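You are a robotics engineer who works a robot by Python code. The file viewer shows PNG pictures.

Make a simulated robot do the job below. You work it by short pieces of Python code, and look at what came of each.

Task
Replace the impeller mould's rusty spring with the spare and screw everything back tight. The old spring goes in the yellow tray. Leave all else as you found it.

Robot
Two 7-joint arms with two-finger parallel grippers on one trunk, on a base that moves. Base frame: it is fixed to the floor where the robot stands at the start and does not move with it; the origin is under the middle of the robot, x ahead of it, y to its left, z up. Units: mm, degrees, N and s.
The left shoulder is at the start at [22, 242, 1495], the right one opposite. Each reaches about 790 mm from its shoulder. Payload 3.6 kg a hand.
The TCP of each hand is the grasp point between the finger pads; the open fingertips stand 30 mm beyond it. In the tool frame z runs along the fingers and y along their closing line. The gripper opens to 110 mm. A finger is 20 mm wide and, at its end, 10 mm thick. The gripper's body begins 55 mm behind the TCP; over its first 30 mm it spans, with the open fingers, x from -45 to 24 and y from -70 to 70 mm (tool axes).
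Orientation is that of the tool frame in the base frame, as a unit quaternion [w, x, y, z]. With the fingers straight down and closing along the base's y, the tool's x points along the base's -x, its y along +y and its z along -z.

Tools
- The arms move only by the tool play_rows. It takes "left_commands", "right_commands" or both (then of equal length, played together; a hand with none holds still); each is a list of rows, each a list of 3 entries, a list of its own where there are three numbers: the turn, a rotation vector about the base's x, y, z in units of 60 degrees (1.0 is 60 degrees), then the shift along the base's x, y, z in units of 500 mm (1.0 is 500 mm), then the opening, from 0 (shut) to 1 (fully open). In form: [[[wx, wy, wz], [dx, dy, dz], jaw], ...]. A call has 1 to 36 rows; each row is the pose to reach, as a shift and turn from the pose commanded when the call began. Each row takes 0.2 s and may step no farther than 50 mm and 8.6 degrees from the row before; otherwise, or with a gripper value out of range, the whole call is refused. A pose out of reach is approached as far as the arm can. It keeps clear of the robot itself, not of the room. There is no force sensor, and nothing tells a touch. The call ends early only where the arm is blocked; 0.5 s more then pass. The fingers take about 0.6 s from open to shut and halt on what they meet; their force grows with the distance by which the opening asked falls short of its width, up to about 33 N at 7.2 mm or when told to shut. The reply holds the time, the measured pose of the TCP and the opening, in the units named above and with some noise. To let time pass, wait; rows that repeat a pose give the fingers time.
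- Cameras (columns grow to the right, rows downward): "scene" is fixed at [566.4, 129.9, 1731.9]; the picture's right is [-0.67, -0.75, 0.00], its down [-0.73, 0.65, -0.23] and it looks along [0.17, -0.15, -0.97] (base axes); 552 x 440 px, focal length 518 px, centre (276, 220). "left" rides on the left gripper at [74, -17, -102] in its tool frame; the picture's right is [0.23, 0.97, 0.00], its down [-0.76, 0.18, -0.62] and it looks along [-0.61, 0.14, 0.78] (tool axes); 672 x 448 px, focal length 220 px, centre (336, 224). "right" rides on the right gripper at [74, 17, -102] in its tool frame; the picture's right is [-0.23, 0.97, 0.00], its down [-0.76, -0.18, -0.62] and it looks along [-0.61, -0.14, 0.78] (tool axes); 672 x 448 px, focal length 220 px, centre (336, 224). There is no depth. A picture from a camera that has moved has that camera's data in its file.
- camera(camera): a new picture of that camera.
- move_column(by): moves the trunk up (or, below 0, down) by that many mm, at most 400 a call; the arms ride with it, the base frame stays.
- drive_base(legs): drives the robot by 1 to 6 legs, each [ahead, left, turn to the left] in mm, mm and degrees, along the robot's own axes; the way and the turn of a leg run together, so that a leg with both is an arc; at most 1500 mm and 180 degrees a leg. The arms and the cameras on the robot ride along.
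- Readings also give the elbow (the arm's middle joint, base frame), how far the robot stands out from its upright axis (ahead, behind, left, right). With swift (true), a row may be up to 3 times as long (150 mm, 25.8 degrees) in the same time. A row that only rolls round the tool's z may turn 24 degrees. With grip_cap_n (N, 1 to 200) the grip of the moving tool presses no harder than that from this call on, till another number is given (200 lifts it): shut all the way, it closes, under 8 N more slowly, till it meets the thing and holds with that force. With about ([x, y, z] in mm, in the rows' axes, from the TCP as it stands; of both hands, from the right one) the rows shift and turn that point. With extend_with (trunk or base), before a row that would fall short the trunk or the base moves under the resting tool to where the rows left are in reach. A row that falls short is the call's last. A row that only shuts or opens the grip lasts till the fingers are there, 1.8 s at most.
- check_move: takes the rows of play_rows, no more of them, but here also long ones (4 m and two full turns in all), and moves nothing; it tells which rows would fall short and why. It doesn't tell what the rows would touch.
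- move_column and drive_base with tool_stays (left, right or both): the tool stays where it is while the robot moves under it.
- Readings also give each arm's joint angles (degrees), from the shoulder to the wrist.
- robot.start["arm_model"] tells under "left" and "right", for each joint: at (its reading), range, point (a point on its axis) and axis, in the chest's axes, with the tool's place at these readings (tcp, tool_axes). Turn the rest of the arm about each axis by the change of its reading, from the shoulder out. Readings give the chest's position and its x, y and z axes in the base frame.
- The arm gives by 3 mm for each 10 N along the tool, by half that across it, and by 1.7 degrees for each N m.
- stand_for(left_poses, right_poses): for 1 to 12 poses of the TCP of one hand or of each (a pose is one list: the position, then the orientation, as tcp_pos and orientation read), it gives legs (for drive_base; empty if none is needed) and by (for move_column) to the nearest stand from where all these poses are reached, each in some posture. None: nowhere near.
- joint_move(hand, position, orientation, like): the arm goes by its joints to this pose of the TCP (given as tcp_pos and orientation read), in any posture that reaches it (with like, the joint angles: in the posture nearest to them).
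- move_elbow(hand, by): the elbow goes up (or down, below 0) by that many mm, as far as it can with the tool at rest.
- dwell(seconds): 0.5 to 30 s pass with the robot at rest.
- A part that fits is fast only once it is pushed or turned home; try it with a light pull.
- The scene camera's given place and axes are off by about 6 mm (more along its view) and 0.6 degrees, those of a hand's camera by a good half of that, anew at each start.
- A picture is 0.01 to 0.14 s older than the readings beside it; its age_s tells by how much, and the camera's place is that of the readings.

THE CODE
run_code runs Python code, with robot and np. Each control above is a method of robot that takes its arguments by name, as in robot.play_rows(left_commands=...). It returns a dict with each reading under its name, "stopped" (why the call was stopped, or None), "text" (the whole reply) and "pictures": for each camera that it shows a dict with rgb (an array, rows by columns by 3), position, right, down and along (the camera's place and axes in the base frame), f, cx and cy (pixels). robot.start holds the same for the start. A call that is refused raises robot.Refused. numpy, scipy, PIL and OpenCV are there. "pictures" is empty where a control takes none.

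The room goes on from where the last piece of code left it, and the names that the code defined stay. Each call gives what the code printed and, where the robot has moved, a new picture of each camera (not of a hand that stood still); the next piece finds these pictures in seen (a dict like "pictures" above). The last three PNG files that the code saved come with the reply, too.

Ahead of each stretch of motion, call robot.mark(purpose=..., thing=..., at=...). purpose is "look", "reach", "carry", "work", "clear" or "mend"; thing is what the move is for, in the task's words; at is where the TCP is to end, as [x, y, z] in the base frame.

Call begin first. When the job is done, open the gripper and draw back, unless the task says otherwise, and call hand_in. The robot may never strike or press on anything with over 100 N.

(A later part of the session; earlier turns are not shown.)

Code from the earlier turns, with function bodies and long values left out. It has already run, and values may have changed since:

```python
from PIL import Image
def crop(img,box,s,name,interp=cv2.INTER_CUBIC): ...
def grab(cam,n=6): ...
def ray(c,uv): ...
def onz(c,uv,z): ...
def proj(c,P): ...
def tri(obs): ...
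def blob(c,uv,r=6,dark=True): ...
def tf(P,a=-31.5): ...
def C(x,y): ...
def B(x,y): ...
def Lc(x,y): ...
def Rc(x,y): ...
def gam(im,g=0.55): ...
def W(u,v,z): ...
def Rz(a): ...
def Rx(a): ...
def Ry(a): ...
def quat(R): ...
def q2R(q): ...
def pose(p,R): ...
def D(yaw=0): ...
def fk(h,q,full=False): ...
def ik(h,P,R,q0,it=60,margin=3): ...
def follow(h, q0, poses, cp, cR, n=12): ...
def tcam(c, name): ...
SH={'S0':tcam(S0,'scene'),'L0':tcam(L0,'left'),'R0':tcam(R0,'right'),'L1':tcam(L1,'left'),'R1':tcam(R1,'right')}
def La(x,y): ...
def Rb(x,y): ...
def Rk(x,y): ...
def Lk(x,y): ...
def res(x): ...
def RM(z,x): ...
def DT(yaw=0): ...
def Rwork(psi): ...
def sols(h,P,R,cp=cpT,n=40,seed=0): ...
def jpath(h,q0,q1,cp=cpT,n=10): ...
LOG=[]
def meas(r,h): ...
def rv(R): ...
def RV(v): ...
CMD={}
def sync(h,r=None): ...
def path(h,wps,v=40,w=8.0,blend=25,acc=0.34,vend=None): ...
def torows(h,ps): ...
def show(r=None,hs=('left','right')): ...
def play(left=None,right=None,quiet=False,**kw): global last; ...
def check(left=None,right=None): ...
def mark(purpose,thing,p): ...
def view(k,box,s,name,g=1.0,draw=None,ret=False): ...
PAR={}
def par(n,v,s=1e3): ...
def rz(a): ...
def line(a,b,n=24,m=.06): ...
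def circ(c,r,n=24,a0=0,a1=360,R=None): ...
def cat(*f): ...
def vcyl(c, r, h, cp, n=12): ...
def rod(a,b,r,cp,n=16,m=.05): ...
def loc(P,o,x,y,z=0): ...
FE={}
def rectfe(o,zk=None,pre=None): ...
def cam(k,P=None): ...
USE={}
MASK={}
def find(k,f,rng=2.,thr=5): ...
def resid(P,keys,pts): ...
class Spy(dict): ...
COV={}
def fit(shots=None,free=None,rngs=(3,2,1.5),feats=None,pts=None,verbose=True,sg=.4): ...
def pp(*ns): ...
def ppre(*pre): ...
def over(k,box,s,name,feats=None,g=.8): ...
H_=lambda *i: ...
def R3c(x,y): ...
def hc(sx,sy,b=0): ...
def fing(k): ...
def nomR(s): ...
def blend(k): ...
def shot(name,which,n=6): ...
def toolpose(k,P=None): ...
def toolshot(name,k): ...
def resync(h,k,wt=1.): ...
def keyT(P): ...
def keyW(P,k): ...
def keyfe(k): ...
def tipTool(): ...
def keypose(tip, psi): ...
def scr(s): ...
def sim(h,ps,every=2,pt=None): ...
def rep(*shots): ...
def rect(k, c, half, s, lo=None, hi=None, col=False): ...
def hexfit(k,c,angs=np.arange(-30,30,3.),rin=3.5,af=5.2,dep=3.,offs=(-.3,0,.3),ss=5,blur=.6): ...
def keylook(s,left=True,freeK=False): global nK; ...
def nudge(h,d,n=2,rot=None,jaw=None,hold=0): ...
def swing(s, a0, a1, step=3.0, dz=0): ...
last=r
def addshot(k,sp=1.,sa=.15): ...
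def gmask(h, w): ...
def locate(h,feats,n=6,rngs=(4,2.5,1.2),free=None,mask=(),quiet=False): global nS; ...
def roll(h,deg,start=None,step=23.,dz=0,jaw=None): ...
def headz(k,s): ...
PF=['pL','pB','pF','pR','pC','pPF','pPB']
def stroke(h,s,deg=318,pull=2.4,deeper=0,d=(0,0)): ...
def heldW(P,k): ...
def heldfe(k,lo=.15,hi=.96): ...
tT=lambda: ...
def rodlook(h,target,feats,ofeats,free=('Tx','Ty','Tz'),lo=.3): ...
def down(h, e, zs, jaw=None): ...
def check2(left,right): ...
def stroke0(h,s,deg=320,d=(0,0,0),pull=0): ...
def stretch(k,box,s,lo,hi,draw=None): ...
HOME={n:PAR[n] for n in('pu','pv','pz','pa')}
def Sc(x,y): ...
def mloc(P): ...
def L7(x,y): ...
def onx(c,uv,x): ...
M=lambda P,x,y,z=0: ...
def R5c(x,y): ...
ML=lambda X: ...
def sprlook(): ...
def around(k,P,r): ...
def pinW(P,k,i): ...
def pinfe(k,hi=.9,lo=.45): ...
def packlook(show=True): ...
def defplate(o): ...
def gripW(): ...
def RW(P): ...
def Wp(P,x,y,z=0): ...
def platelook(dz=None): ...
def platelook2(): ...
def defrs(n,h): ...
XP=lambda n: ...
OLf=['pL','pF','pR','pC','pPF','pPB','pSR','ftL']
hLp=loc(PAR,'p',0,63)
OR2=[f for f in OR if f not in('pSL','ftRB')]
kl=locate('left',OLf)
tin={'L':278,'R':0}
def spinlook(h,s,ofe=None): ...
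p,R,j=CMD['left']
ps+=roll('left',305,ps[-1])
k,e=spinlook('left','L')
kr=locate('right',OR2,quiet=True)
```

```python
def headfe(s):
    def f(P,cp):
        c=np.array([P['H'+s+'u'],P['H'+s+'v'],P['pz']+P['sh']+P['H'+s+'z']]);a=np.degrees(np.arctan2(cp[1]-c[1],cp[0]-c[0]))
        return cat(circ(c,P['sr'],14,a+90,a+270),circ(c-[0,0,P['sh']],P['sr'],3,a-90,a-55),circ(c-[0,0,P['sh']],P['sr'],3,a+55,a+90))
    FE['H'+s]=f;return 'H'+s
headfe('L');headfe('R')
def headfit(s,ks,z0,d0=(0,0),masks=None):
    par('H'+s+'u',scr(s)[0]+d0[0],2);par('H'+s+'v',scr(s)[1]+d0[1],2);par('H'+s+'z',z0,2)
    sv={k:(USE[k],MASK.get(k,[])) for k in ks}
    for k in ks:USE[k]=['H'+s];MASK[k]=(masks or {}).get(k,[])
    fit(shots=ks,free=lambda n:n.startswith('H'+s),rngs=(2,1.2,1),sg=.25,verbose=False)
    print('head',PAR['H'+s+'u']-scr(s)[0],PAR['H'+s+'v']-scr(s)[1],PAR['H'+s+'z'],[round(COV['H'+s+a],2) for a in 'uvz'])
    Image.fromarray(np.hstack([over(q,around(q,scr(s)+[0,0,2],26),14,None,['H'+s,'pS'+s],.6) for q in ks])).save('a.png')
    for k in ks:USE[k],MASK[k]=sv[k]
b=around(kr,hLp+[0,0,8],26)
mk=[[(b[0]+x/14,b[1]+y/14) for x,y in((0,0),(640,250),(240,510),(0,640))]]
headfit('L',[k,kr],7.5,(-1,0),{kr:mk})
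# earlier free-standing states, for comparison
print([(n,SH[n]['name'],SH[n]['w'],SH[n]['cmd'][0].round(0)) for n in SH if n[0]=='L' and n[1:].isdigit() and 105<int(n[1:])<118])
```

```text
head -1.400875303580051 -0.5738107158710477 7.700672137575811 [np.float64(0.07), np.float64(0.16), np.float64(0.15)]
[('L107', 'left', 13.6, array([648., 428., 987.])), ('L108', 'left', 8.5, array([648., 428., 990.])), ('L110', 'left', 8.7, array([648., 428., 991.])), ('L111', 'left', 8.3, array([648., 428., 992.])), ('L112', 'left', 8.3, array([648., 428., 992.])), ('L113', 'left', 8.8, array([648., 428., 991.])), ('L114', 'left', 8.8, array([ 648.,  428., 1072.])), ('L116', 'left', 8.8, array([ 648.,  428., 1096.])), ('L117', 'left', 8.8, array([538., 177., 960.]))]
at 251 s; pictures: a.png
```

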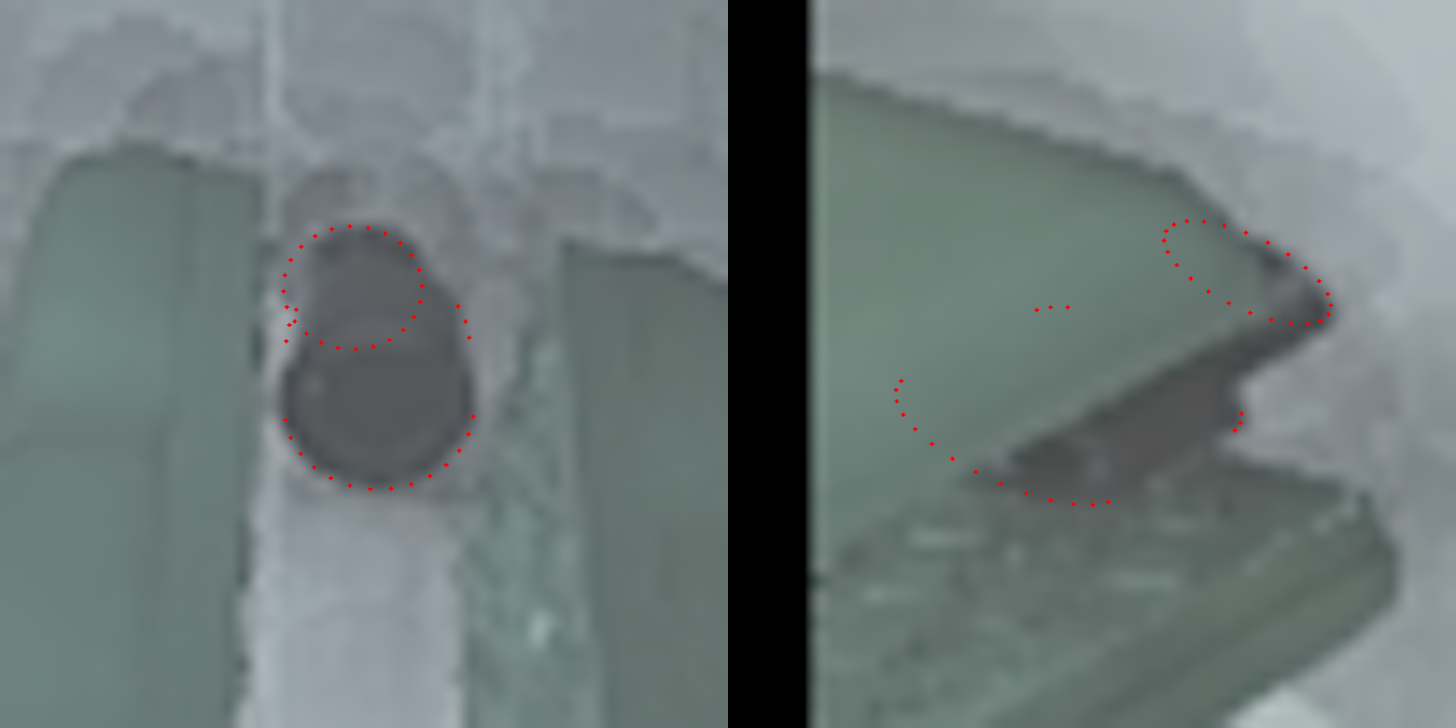

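```python
svp={n:PAR[n] for n in('pu','pv','pz','pa','sLu','sLv','sRu','sRv')}
PAR.update(HOME);PAR.update(sLu=648.12,sLv=428.04,sRu=645.81,sRv=302.07)
ims=[]
for s,names in(('L',['L107','L108','L110','L111','L112','L113']),('R',[n for n in SH if n[0]=='R' and n[1:].isdigit() and 124<=int(n[1:])<=132])):
    row=[]
    for n in names:
        p,R=toolpose(n);best=[]
        for z0 in(0,2,4,6,8):
            PAR['z'+s]=z0;sv=(USE[n],MASK[n]);USE[n]=['u'+s];MASK[n]=[]
            fit(shots=[n],free=['z'+s],rngs=(2,1.2),verbose=False,sg=.25);USE[n],MASK[n]=sv;best.append(round(PAR['z'+s],2))
        print(n,'tool-scr',(p-scr(s)),'cmd',SH[n]['cmd'][0]-scr(s),best,SH[n]['w'])
        row.append(view(n,around(n,scr(s),20),6,None,.5))
    ims.append(np.hstack((row+[row[-1]*0]*8)[:8]))
PAR.update(svp)
Image.fromarray(np.vstack(ims)).save('a.png')
for t,c,r in LOG:
    if 55<t<97:print(t,[(h,c[h][0].round(1),round(np.degrees(np.arctan2(-c[h][1][1,0],-c[h][1][0,0]))),c[h][2],round(r[h+'_joint angles'][6])) for h in ['left']])
```

```text
L107 tool-scr [-0.35 -0.06 25.81] cmd [ 0.    0.3  25.42] [np.float64(1.73), np.float64(1.73), np.float64(1.74), np.float64(1.73), np.float64(1.73)] 13.6
L108 tool-scr [-0.22 -0.37 27.17] cmd [ 0.    0.3  28.22] [np.float64(2.05), np.float64(2.05), np.float64(2.05), np.float64(6.46), np.float64(6.53)] 8.5
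L110 tool-scr [-0.69 -1.17 27.73] cmd [ 0.    0.3  29.11] [np.float64(1.97), np.float64(3.16), np.float64(3.16), np.float64(1.81), np.float64(6.45)] 8.7
L111 tool-scr [ 0.13  0.39 29.61] cmd [ 0.    0.3  29.99] [np.float64(0.33), np.float64(3.95), np.float64(3.95), np.float64(3.95), np.float64(9.9)] 8.3
L112 tool-scr [-0.46 -0.62 30.21] cmd [ 0.    0.3  30.87] [np.float64(1.36), np.float64(4.5), np.float64(4.51), np.float64(4.51), np.float64(1.34)] 8.3
L113 tool-scr [ 0.37 -0.44 30.04] cmd [ 0.    0.3  29.26] [np.float64(0.9), np.float64(0.9), np.float64(7.54), np.float64(8.28), np.float64(8.28)] 8.8
R124 tool-scr [  14.93 -283.32  -25.88] cmd [  14.19 -282.07  -26.56] [np.float64(0.2), np.float64(0.2), np.float64(0.2), np.float64(0.2), np.float64(0.2)] 17.9
R125 tool-scr [-0.45  0.85 37.68] cmd [ 0. -0. 38.] [np.float64(0.1), np.float64(0.1), np.float64(0.1), np.float64(5.51), np.float64(0.1)] 17.9
R126 tool-scr [ 0.42  0.06 27.93] cmd [ 0.   -0.   25.62] [np.float64(0.27), np.float64(0.27), np.float64(4.04), np.float64(4.17), np.float64(9.57)] 13.5
R127 tool-scr [-0.11 -0.52 27.09] cmd [-0.3  -0.   23.52] [np.float64(1.42), np.float64(1.42), np.float64(3.76), np.float64(7.35), np.float64(7.51)] 8.6
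R128 tool-scr [ 0.01  0.36 26.21] cmd [-0.3  -0.   23.52] [np.float64(0.04), np.float64(0.1), np.float64(5.25), np.float64(5.26), np.float64(8.92)] 8.4
R129 tool-scr [-0.11 -0.33 26.15] cmd [-0.3  -0.   23.52] [np.float64(1.04), np.float64(2.73), np.float64(3.12), np.float64(6.31), np.float64(6.28)] 8.9
R130 tool-scr [-0.29  0.07 25.78] cmd [-0.3  -0.   23.52] [np.float64(1.61), np.float64(1.62), np.float64(5.17), np.float64(5.15), np.float64(8.94)] 8.5
R131 tool-scr [-0.26 -0.1  27.04] cmd [-0.3  -0.   24.42] [np.float64(1.29), np.float64(2.53), np.float64(4.86), np.float64(5.93), np.float64(6.59)] 8.6
R132 tool-scr [ 0.37  0.53 30.29] cmd [-0.3  -0.   28.42] [np.float64(0.2), np.float64(4.59), np.float64(5.59), np.float64(8.21), np.float64(8.26)] 8.9
55.6 [('left', array([648.1, 428.3, 987. ]), 60, 0, 161)]
59.1 [('left', array([648.1, 428.3, 987. ]), 102, 13, -156)]
63.7 [('left', array([648.1, 428.3, 989.8]), 60, 0, 162)]
71.2 [('left', array([648.1, 428.3, 990.7]), 60, 0, 162)]
78.8 [('left', array([648.1, 428.3, 991.5]), 60, 0, 163)]
86.4 [('left', array([648.1, 428.3, 992.4]), 60, 0, 163)]
94.2 [('left', array([648.1, 428.3, 990.8]), 60, 0, 162)]
at 251 s; pictures: a.png
```

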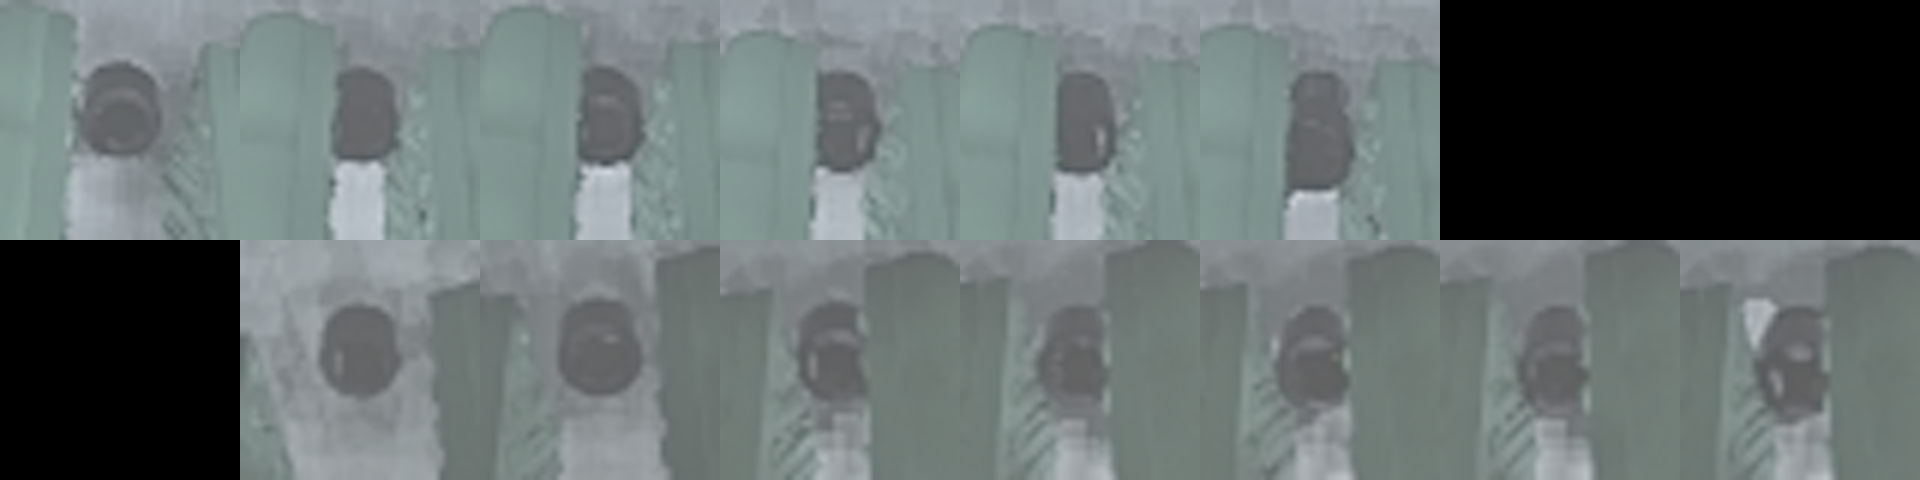

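```python
def instroke(h,s,deg=315,push=1.5,d=(0,0,0),back=0):
    p,R,j=CMD[h];ps=[]
    if back:
        ps=[(p+d,R,13)];ps+=roll(h,back,ps[-1])
    elif np.any(d): ps=[(p+d,R,j)]
    p,R,_=ps[-1] if ps else CMD[h];ps+=[(p,R,0)]
    if push: ps+=[(p-[0,0,push],R@Rz(5),0)];ps+=roll(h,-(deg-5),ps[-1])
    else: ps+=roll(h,-deg,ps[-1])
    play(**{h:ps});tin[s]+=deg
    return spinlook(h,s)
PAR['zL']=7.3
k,e=instroke('left','L',308,1.6,(-.3,-.5,0))
```

```text
t 255.8 rows 18
left at [648.64 428.8  988.5 ] err [ 0.12 -0.24 -1.36] rot [-0.06  0.15 -0.32] w 8.5 q [  43   29  -65  103   89 -118 -154] el [ 495.  675. 1169.]
turns in 1.63 tool-screw [ 0.17  0.99 27.09] err [ 0.11 -0.2  -1.63] rot [ 0.02  0.07 -0.45] w 8.5
zL=4.67(0.13)
at 256 s; pictures: scene, left, a.png
```

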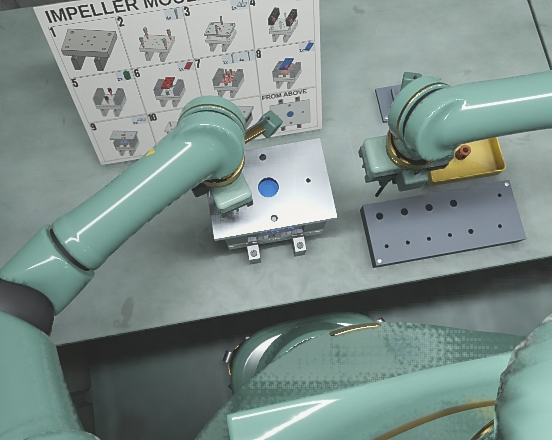

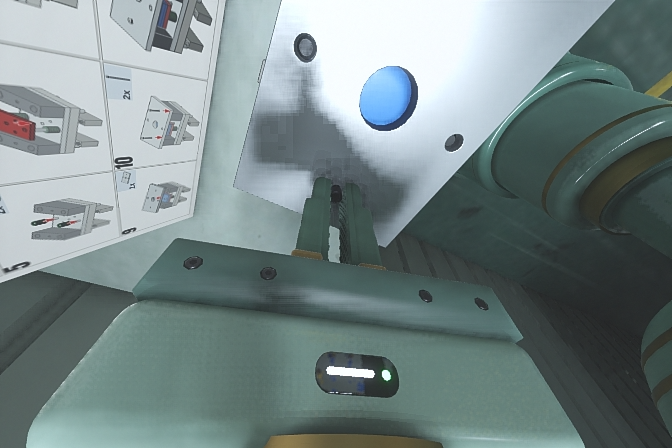

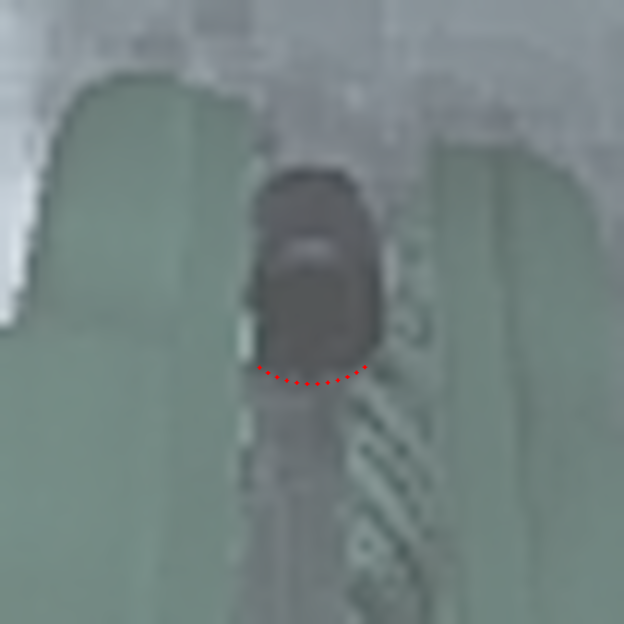

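```python
for i,dz in enumerate((-1.5,-.9,-.4)):
    PAR['zL']-=.85
    k,e=instroke('left','L',315,0,(0,-.3 if i==0 else 0,dz),back=315)
    if last.get('stopped'):break
```

```text
t 263.1 rows 32
left at [646.57 427.77 987.9 ] err [-1.95 -0.97 -0.46] rot [0.04 0.11 0.  ] w 8.2 q [  43   28  -65  103   89 -119 -154] el [ 494.  670. 1164.]
turns in 2.50 tool-screw [ 0.28  0.12 26.1 ] err [ 0.21 -0.77 -1.12] rot [ 0.02 -0.07  0.05] w 8.2
zL=3.74(0.11)
t 270.8 rows 32
left at [647.73 426.25 985.3 ] err [-0.79 -2.49 -2.16] rot [ 0.    0.   -0.07] w 8.2 q [  43   28  -66  103   89 -118 -154] el [ 493.  673. 1169.]
turns in 3.38 tool-screw [ 0.35 -0.45 25.4 ] err [ 0.28 -1.34 -0.92] rot [ 0.01 -0.19 -0.32] w 8.2
zL=2.52(0.12)
t 278.4 rows 32
left at [647.64 426.78 985.7 ] err [-0.88 -1.96 -1.36] rot [0.04 0.11 0.09] w 8.7 q [  43   28  -65  103   89 -118 -154] el [ 494.  672. 1169.]
turns in 4.25 tool-screw [ 0.27  0.07 25.77] err [ 0.21 -0.82 -0.16] rot [ 0.1  -0.09  0.07] w 8.7
zL=2.28(0.12)
at 278 s; pictures: scene, a.png
```

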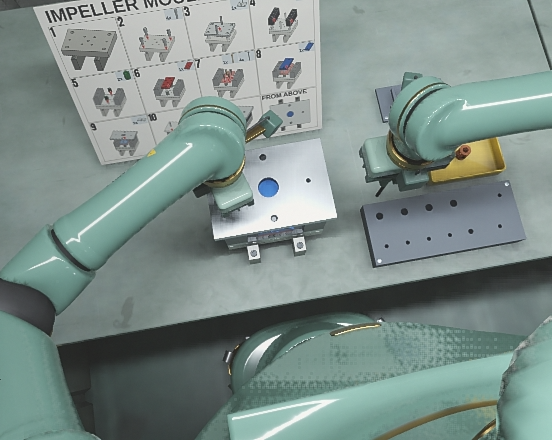

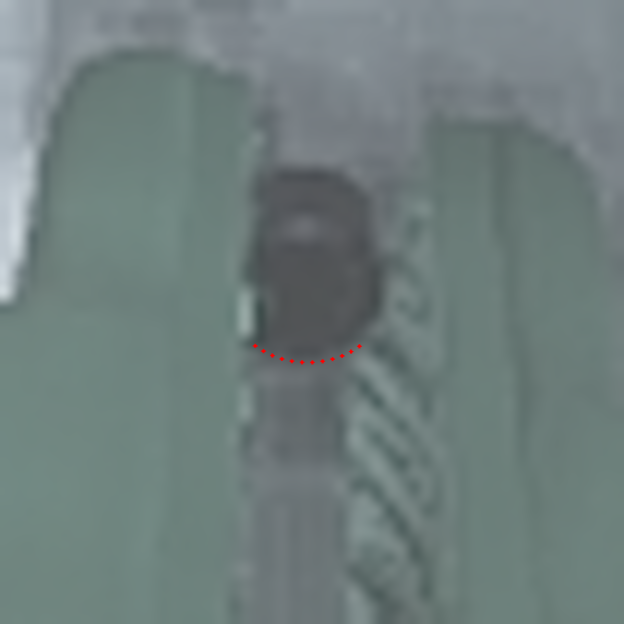

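```python
for i in range(2):
    PAR['zL']-=.85
    k,e=instroke('left','L',315,0,(0,0,0),back=315)
    if last.get('stopped'):break
print(CMD['left'][0]-scr('L'))
```

```text
t 286.2 rows 32
left at [647.7 426.7 984.8] err [-0.83 -2.04 -2.26] rot [ 0.04  0.11 -0.07] w 8.8 q [  43   29  -66  103   89 -118 -154] el [ 491.  673. 1167.]
turns in 5.13 tool-screw [ 0.09  0.06 24.9 ] err [ 0.03 -0.83 -1.02] rot [ 0.01 -0.03 -0.13] w 8.8
zL=1.35(0.12)
t 293.8 rows 32
left at [647.66 428.67 986.2 ] err [-0.86 -0.07 -0.86] rot [ 0.09  0.21 -0.16] w 8.6 q [  43   28  -64  103   89 -119 -154] el [ 494.  671. 1166.]
turns in 6.00 tool-screw [-0.22  0.22 25.29] err [-0.29 -0.67 -0.63] rot [ 0.09  0.03 -0.16] w 8.6
zL=0.68(0.12)
[ 0.07  0.89 25.92]
at 294 s; pictures: scene, a.png
```

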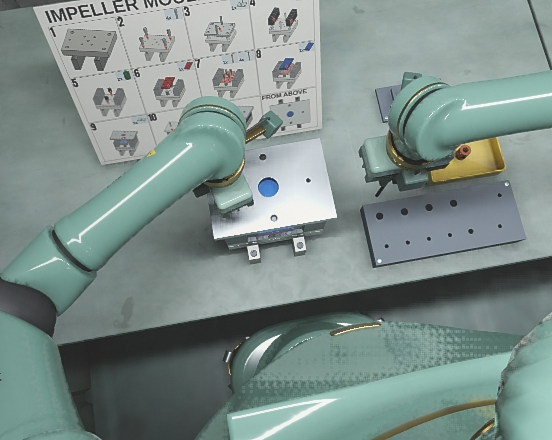

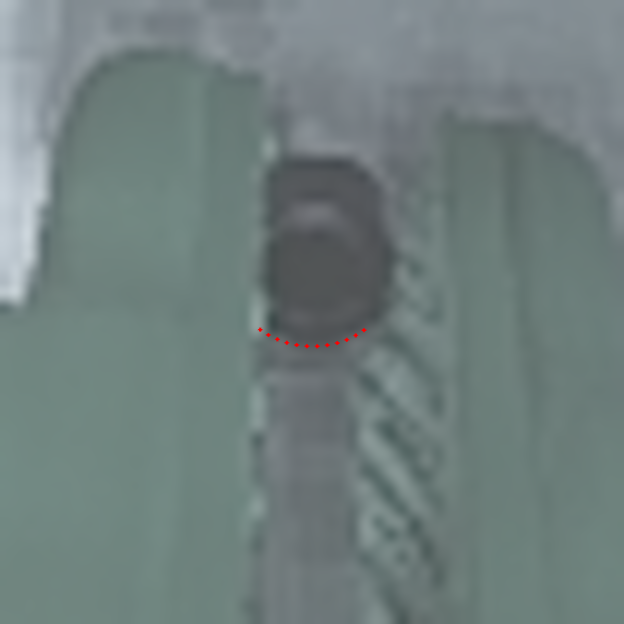

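```python
kprev=k
PAR['zL']=0
k,e=instroke('left','L',315,0,(0,0,0),back=315)
Image.fromarray(np.hstack([view(q,around(q,scr('L'),16),16,None,.45) for q in('L%d'%(int(kprev[1:])-1),kprev,k)])).save('b.png')
```

```text
t 301.5 rows 32
left at [647.44 428.07 987.7 ] err [-1.08 -0.67  0.64] rot [0.   0.   0.25] w 8.8 q [  43   28  -65  103   89 -119 -154] el [ 495.  674. 1165.]
turns in 6.88 tool-screw [-0.18 -0.22 25.97] err [-0.25 -1.11  0.05] rot [ 0.06 -0.24  0.25] w 8.8
zL=0.64(0.12)
at 302 s; pictures: scene, a.png, b.png
```

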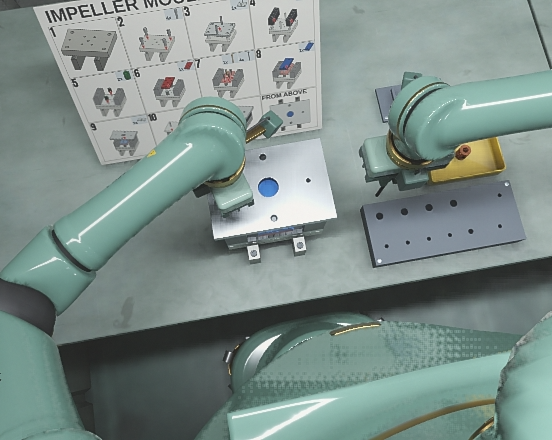

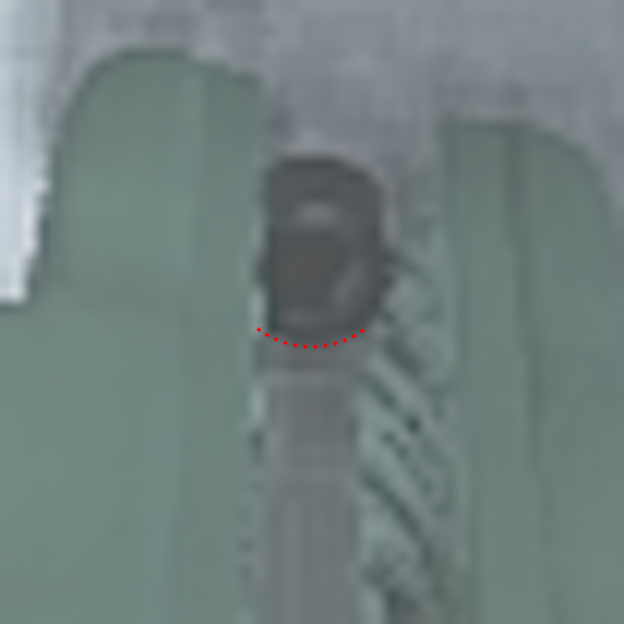

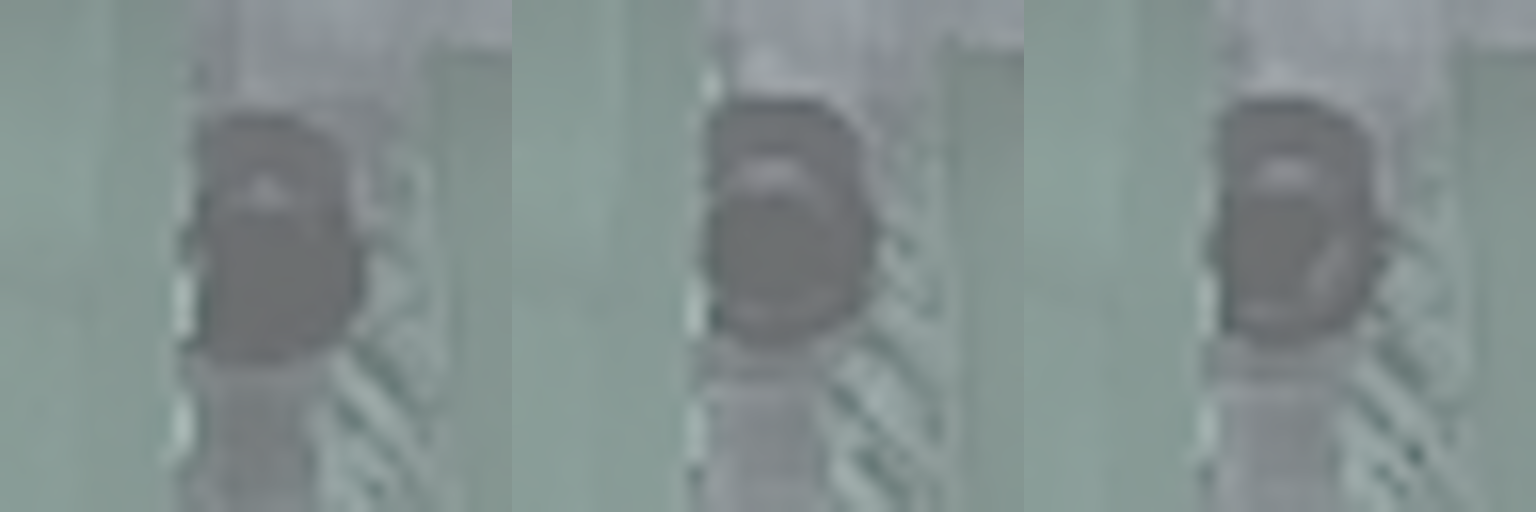

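```python
def camat(h,p,R):
    k='tL' if h=='left' else 'tR';c=cam(k)
    return dict(position=p+R@c['position'],right=R@c['right'],down=R@c['down'],along=R@c['along'],f=c['f'],cx=c['cx'],cy=c['cy'])
for P_,yw in (((670,560,1010),-35),((640,560,1010),-150),((630,555,1005),-170),((620,550,1000),-180)):
    c=camat('left',np.array(P_,float),DT(yw));print(P_,yw,c['position'].round(0),proj(c,np.array([scr('L'),scr('R'),scr('R')+[0,0,30],loc(PAR,'p',0,0)])).round(0).tolist())
sR=scr('R');hRp=loc(PAR,'p',0,-63)
prr=path('right',[((628,215,1078),DT(215),0),((sR[0],sR[1]-12,1090),DT(258),0),((sR[0],sR[1],1081),DT(268),0)],blend=16,v=30,acc=.3)
sim('right',prr,1,np.array([0,0,118.5]));check(right=prr)
```

```text
(670, 560, 1010) -35 [ 596.  590. 1116.] [[183.0, 211.0], [83.0, 249.0], [52.0, 273.0], [134.0, 227.0]]
(640, 560, 1010) -150 [ 699.  614. 1116.] [[436.0, 255.0], [488.0, 303.0], [502.0, 327.0], [463.0, 278.0]]
(630, 555, 1005) -170 [ 704.  586. 1111.] [[481.0, 218.0], [575.0, 259.0], [604.0, 284.0], [528.0, 236.0]]
(620, 550, 1000) -180 [ 698.  568. 1106.] [[505.0, 186.0], [635.0, 219.0], [679.0, 245.0], [567.0, 200.0]]
0 [ 621.  187. 1005.] [621. 187. 887.] cam [ 694.  173. 1107.] [  72.   34. -102.  111.   93.  -91.  -73.] 0.1
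1 [ 622.  191. 1015.] [622. 191. 897.] cam [ 696.  183. 1117.] [  74.   33. -101.  112.   95.  -92.  -76.] 0.0
2 [ 623.  197. 1030.] [623. 197. 912.] cam [ 698.  197. 1132.] [  75.   33. -101.  113.   97.  -93.  -82.] 0.0
3 [ 625.  203. 1047.] [625. 203. 929.] cam [ 699.  214. 1149.] [  77.   32. -100.  113.  100.  -95.  -88.] 0.0
4 [ 627.  210. 1064.] [627. 210. 946.] cam [ 699.  230. 1166.] [ 79.  31. -99. 114. 103. -97. -94.] 0.0
5 [ 629.  218. 1078.] [629. 218. 959.] cam [ 698.  248. 1180.] [  81.   30.  -98.  114.  106.  -98. -100.] 0.0
6 [ 632.  231. 1081.] [632. 231. 962.] cam [ 696.  269. 1183.] [  81.   27.  -97.  112.  107.  -99. -107.] 0.0
7 [ 635.  244. 1083.] [635. 244. 964.] cam [ 694.  291. 1185.] [  80.   25.  -96.  110.  107. -100. -114.] 0.0
8 [ 638.  257. 1085.] [638. 257. 966.] cam [ 690.  311. 1187.] [  80.   22.  -95.  108.  108. -101. -121.] 0.0
9 [ 641.  270. 1087.] [641. 270. 968.] cam [ 686.  331. 1189.] [  80.   20.  -94.  105.  109. -103. -128.] 0.0
10 [ 645.  283. 1089.] [645. 283. 970.] cam [ 681.  349. 1191.] [  79.   18.  -93.  103.  109. -104. -135.] 0.0
11 [ 646.  294. 1087.] [646. 294. 969.] cam [ 674.  363. 1189.] [  78.   16.  -93.  101.  109. -105. -142.] 0.0
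12 [ 646.  299. 1083.] [646. 299. 965.] cam [ 669.  371. 1185.] [  78.   15.  -92.  100.  108. -105. -146.] 0.1
13 [ 646.  302. 1081.] [646. 302. 962.] cam [ 666.  374. 1183.] [  77.   14.  -92.  100.  108. -105. -148.] 0.0
right right hand would fall short: row 14 (row 14: the arm would meet the other arm; short by 6.0 mm and 4.0 degrees; the last pose is in reach with the trunk moved by -50.0 mm; with extend_with the robot looks for a place from which the rows are in reach)
at 302 s; pictures: scene
```

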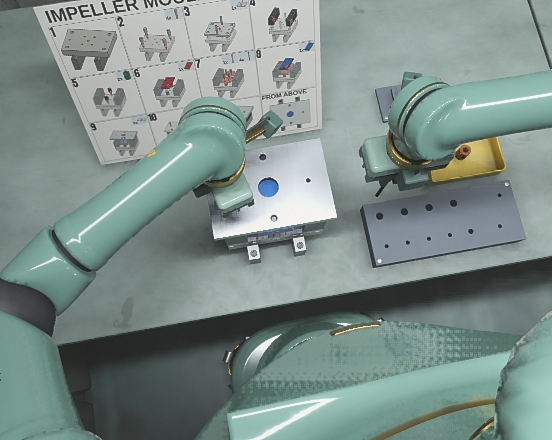

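```python
p,R,j=CMD['left'];sv=list(CMD['left'])
CMD['left']=[p,R,14]
pl=path('left',[(p+[0,0,18],Rz(4)@R,18),((630,560,1005),DT(-172),18)],blend=12,acc=.4)
CMD['left']=sv
prr=path('right',[((628,215,1080),DT(215),0),((sR[0],sR[1]-12,1090),DT(258),0),((sR[0]-.5,sR[1],1080),DT(268),0)],blend=14,v=30,acc=.25,w=7.5)
n=max(len(pl),len(prr));print([int(np.linalg.norm((pl[min(i,len(pl)-1)][0]-prr[min(i,len(prr)-1)][0])[:2])) for i in range(n)])
assert check2(pl,prr)
mark('clear','left screw',(630,560,1005))
play(left=[(p,R,14)],quiet=True)
mark('carry','right screw',(sR[0],sR[1],990))
play(left=pl,right=prr)
OL2=['pL','pF','pB','pC','pPF','pPB','sL'];ORr=['pR','pF','pB','pC','pPF','pPB','sL','rL']+H_(6,7)
par('Tx',0,2);par('Ty',0,1.5);par('Tz',119,.5);par('Tu',0,1);par('Tv',0,.3)
k,e=rodlook('right',hRp,ORr,OL2+['pSR'],free=('Tx','Ty','Tz','Tu'))
```

```text
[244, 248, 255, 260, 266, 271, 272, 272, 271, 270, 270, 267, 265, 260, 258]
every row is in reach
t 305.7 rows 15
left at [ 629.01  557.86 1003.8 ] err [-0.99 -2.14 -1.2 ] rot [-0.43 -0.15 -0.04] w 17.8 q [  38   51  -58  114   91 -109  -84] el [ 432.  773. 1208.]
right at [ 646.4   299.82 1077.7 ] err [ 0.73 -2.05 -2.3 ] rot [ 0.24 -0.27  0.06] w 8.7 q [  77   15  -92  100  107 -104 -148] el [ 601.   13. 1290.]
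R213 pR:22/0.27 pF:20/0.05 pB:15/0.14 pC:40/0.25 pPF:24/0.11 pPB:24/0.07 sL:0/0.00 rL:17/0.08 h6:1/0.19 h7:10/0.13 TsR213:32/0.11 TtR213:6/0.02 [-0.06 -0.87  0.62  0.   -0.   -0.14]
L214 pL:24/0.08 pF:24/0.11 pB:22/0.36 pC:40/0.14 pPF:24/0.33 pPB:24/0.17 sL:24/0.15 pSR:24/0.14 TsR213:32/0.19 TtR213:6/0.03 [-0.27 -0.29  0.08  0.03 -0.06 -0.11]
Tx=-1.05(0.14) Ty=-0.00(0.10) Tz=117.97(0.20) Tu=0.08(0.62) Tv=0.00(0.14) Tr=2.83(0.06)
tip-target [ 0.16 -2.04  5.54] lean [ 0.16 -0.45] pose err [ 0.44 -1.76 -1.23]
at 306 s; pictures: scene, right, left, a.png
```

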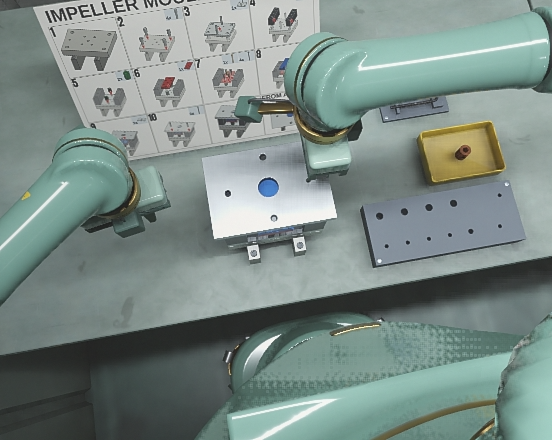

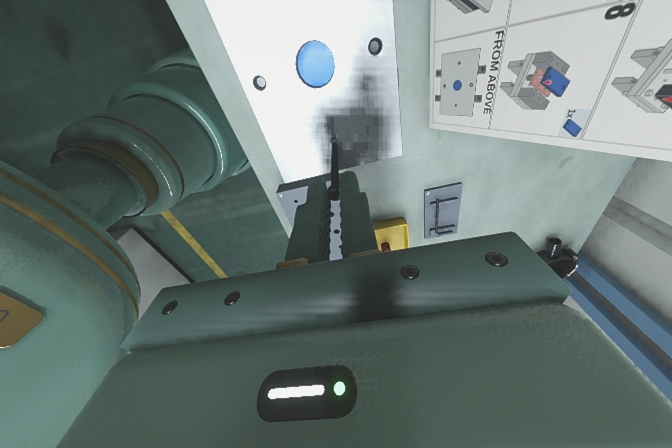

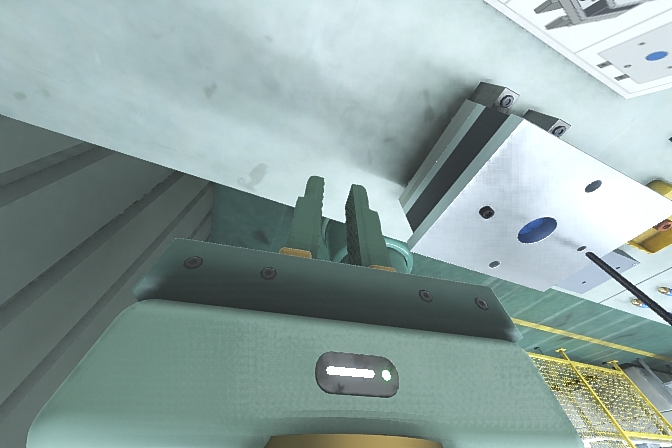

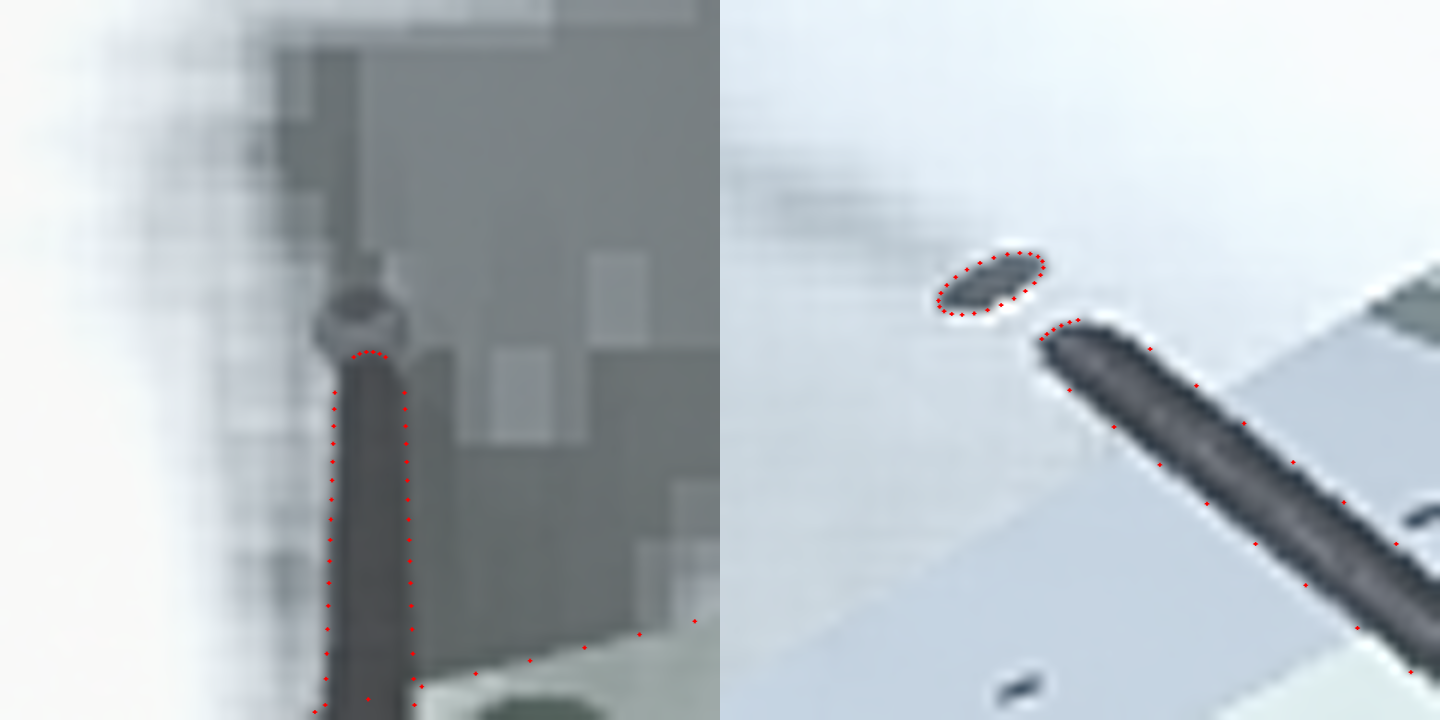

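```python
play(right=down('right',[.1,-1.8,e[2]],(4,2,-.5,-3,-5)))
ORr=['pR','pF','pB','pC','pPF','pPB','rL']
k,e=rodlook('right',hRp,ORr,OL2,free=())
```

```text
t 307.0 rows 5
right at [ 645.92  303.28 1068.3 ] err [ 0.35 -0.39 -1.16] rot [ 0.24 -0.27 -0.04] w 8.7 q [  76   14  -93   99  106 -104 -149] el [ 598.   17. 1286.]
R215 pR:16/0.31 pF:20/0.04 pB:15/0.21 pC:40/0.30 pPF:24/0.12 pPB:24/0.12 rL:17/0.08 TsR215:32/0.14 TtR215:6/0.63 [-0.07 -0.94  0.46  0.   -0.04 -0.15]
L216 pL:24/0.09 pF:24/0.11 pB:22/0.31 pC:40/0.18 pPF:24/0.38 pPB:24/0.18 sL:24/0.16 TsR215:32/0.19 TtR215:4/0.29 [-0.42 -0.22  0.2   0.05 -0.09 -0.1 ]
Tx=-1.05(0.14) Ty=-0.00(0.10) Tz=117.97(0.20) Tu=0.08(0.62) Tv=0.00(0.14) Tr=2.83(0.06)
tip-target [-0.61  0.69 -4.19] lean [ 0.16 -0.51] pose err [-0.24 -0.72 -0.41]
at 307 s; pictures: scene, right, a.png
```

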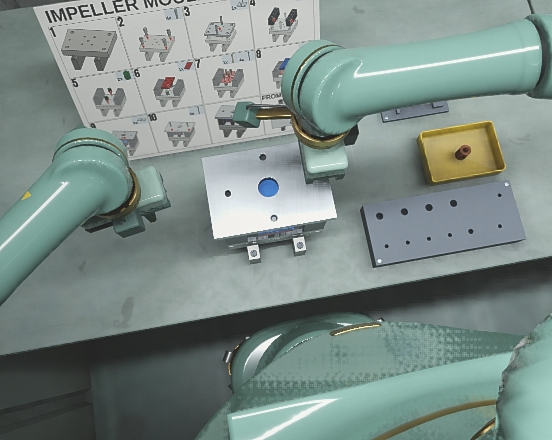

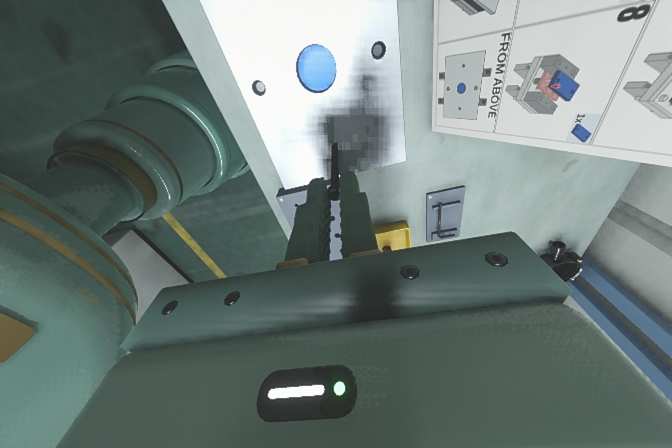

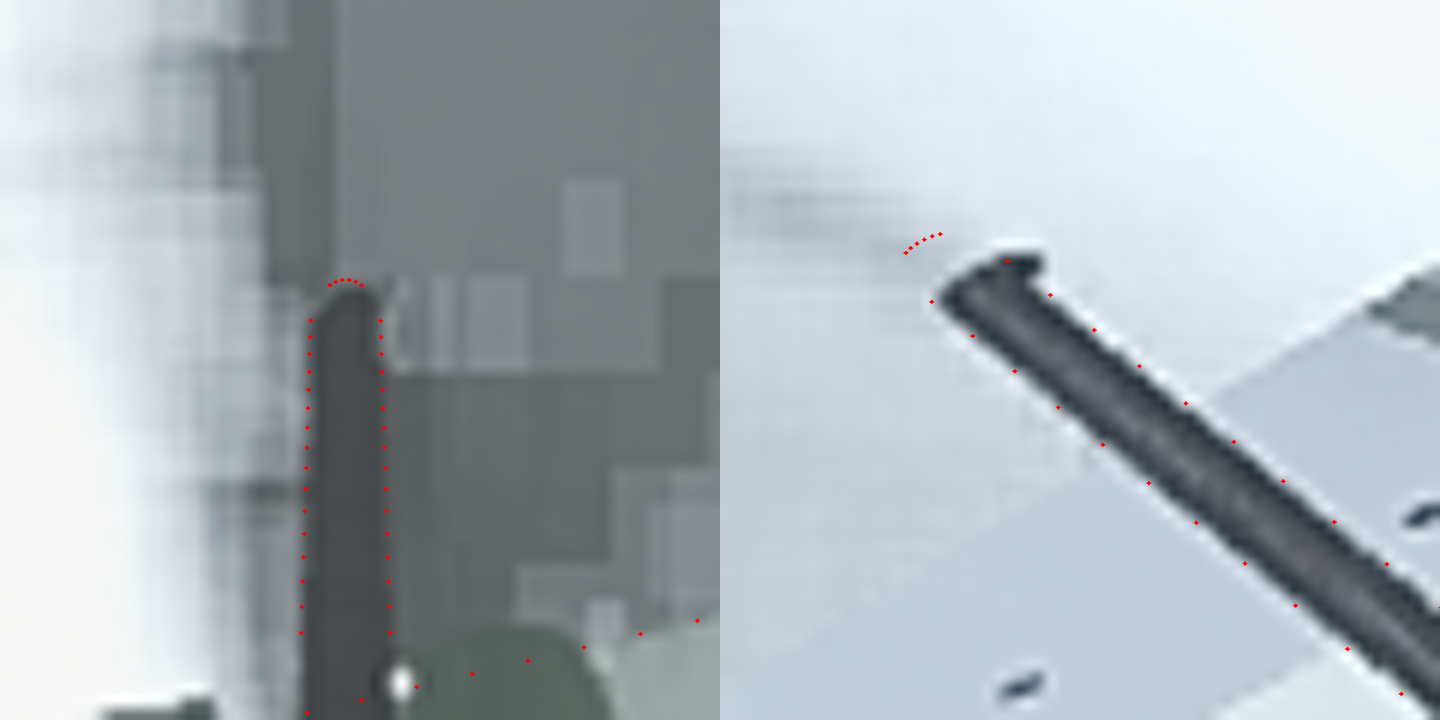

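```python
play(right=down('right',[-.3,.5,e[2]],(-7,-11,-15,-19,-23)))
k=locate('right',ORr,quiet=True);p,R=toolpose(k);e=p+R@tT()-hRp;print('tip',e,'err',p-CMD['right'][0])
assert abs(e[2]+23)<1.8
play(right=down('right',[e[0]*.7,e[1]*.7,e[2]],(-29,-39,-51,-62,-69,-74,-77)))
k=locate('right',ORr,quiet=True);p,R=toolpose(k);e=p+R@tT()-hRp;print('tip',e,'err',p-CMD['right'][0],'tool',p-scr('R'))
kl=locate('left',OL2,quiet=True);hf=heldfe(k,0,.15)
Image.fromarray(np.hstack([over(q,around(q,hRp+[0,0,12],36),10,None,USE[q]+hf[:1],.7) for q in(k,kl)])).save('a.png')
```

```text
t 308.3 rows 5
right at [ 644.32  301.48 1049.3 ] err [-1.54 -1.69 -1.34] rot [ 0.4  -0.23 -0.04] w 8.7 q [  73   14  -93   98  102 -102 -150] el [ 596.   17. 1276.]
tip [ -0.46  -0.87 -23.99] err [-0.26 -1.89 -1.4 ]
t 310.1 rows 7
right at [645.83 303.23 997.4 ] err [-0.35 -0.55 -0.23] rot [ 0.24 -0.27  0.06] w 8.7 q [  67   13  -94   92   95  -98 -155] el [ 581.   25. 1241.]
tip [ -0.59   0.63 -75.82] err [-0.47 -0.77 -0.22] tool [-0.45  1.14 36.27]
at 310 s; pictures: scene, right, a.png
```

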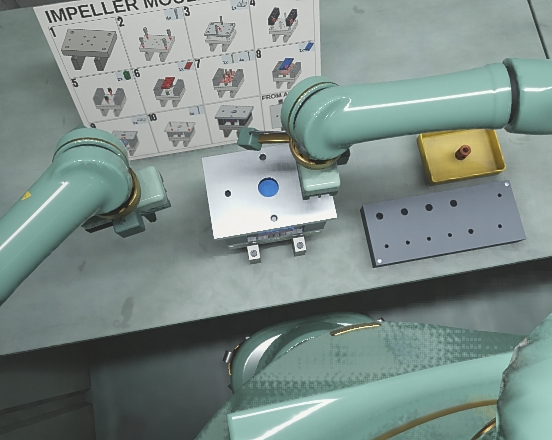

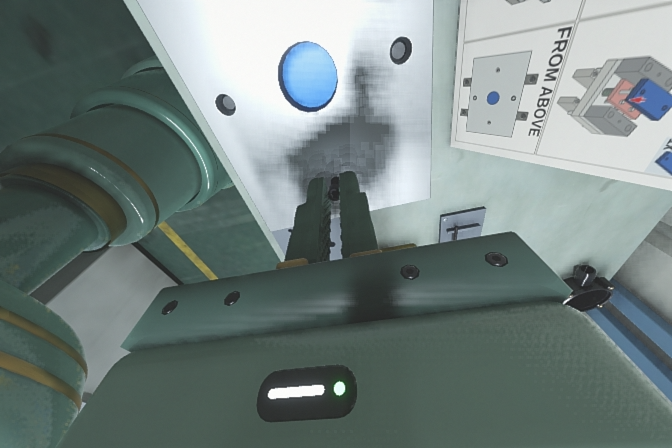

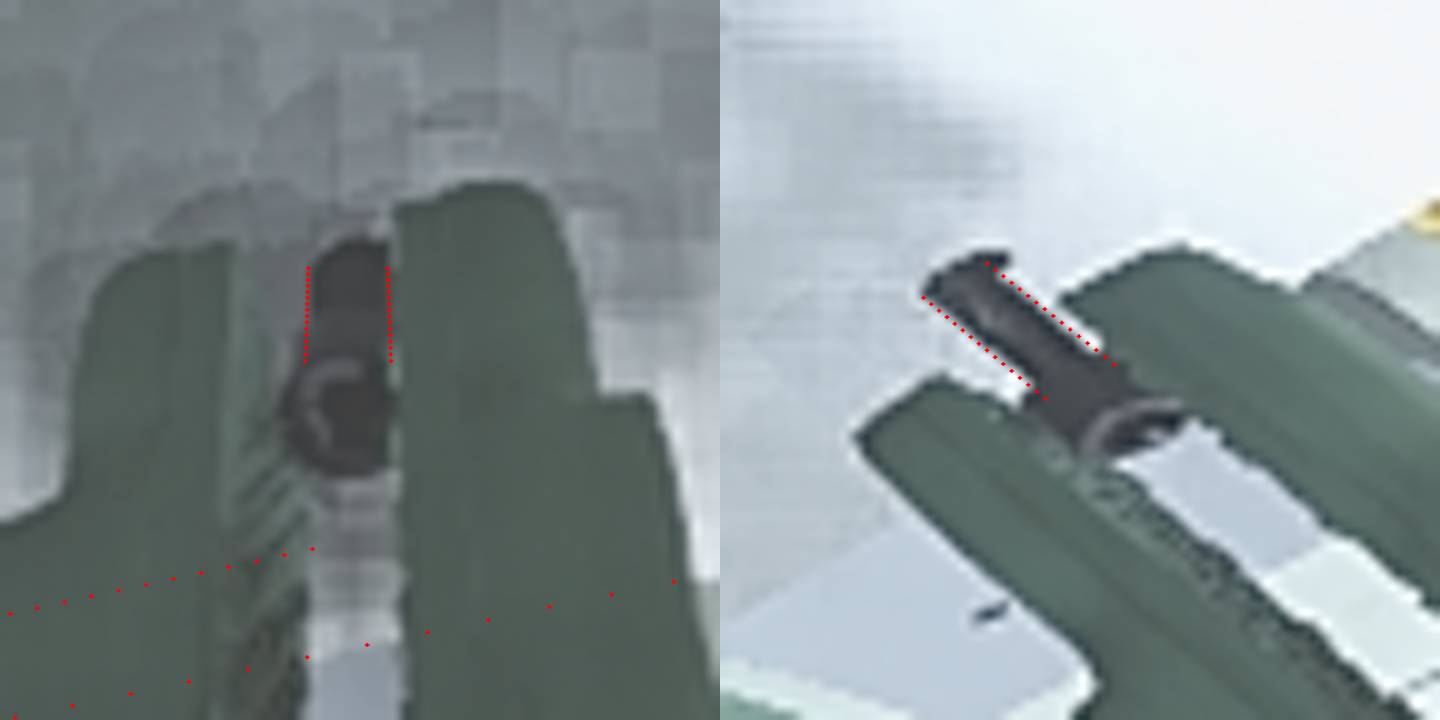

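```python
mark('work','right screw',scr('R')+[0,0,26])
ps=down('right',[-.3,.8,e[2]],(-79,-82,-84))
ps+=roll('right',-308,ps[-1])
play(right=ps);tin['R']=308;PAR['zR']=6
k,e=spinlook('right','R')
kl=locate('left',OL2,quiet=True)
view(kl,around(kl,hRp+[0,0,8],30),12,'b.png',.7)
```

```text
t 314.3 rows 18
right at [646.19 301.69 988.  ] err [-0.29 -1.29 -1.45] rot [ 0.24  0.1  -0.27] w 8.7 q [  73   11 -104   91   96  -87  151] el [ 592.   32. 1269.]
turns in 0.86 tool-screw [-0.59  0.31 26.39] err [-0.91 -0.8  -1.92] rot [ 0.19  0.19 -0.33] w 8.7
zR=4.33(0.11)
at 314 s; pictures: scene, right, a.png, b.png
```

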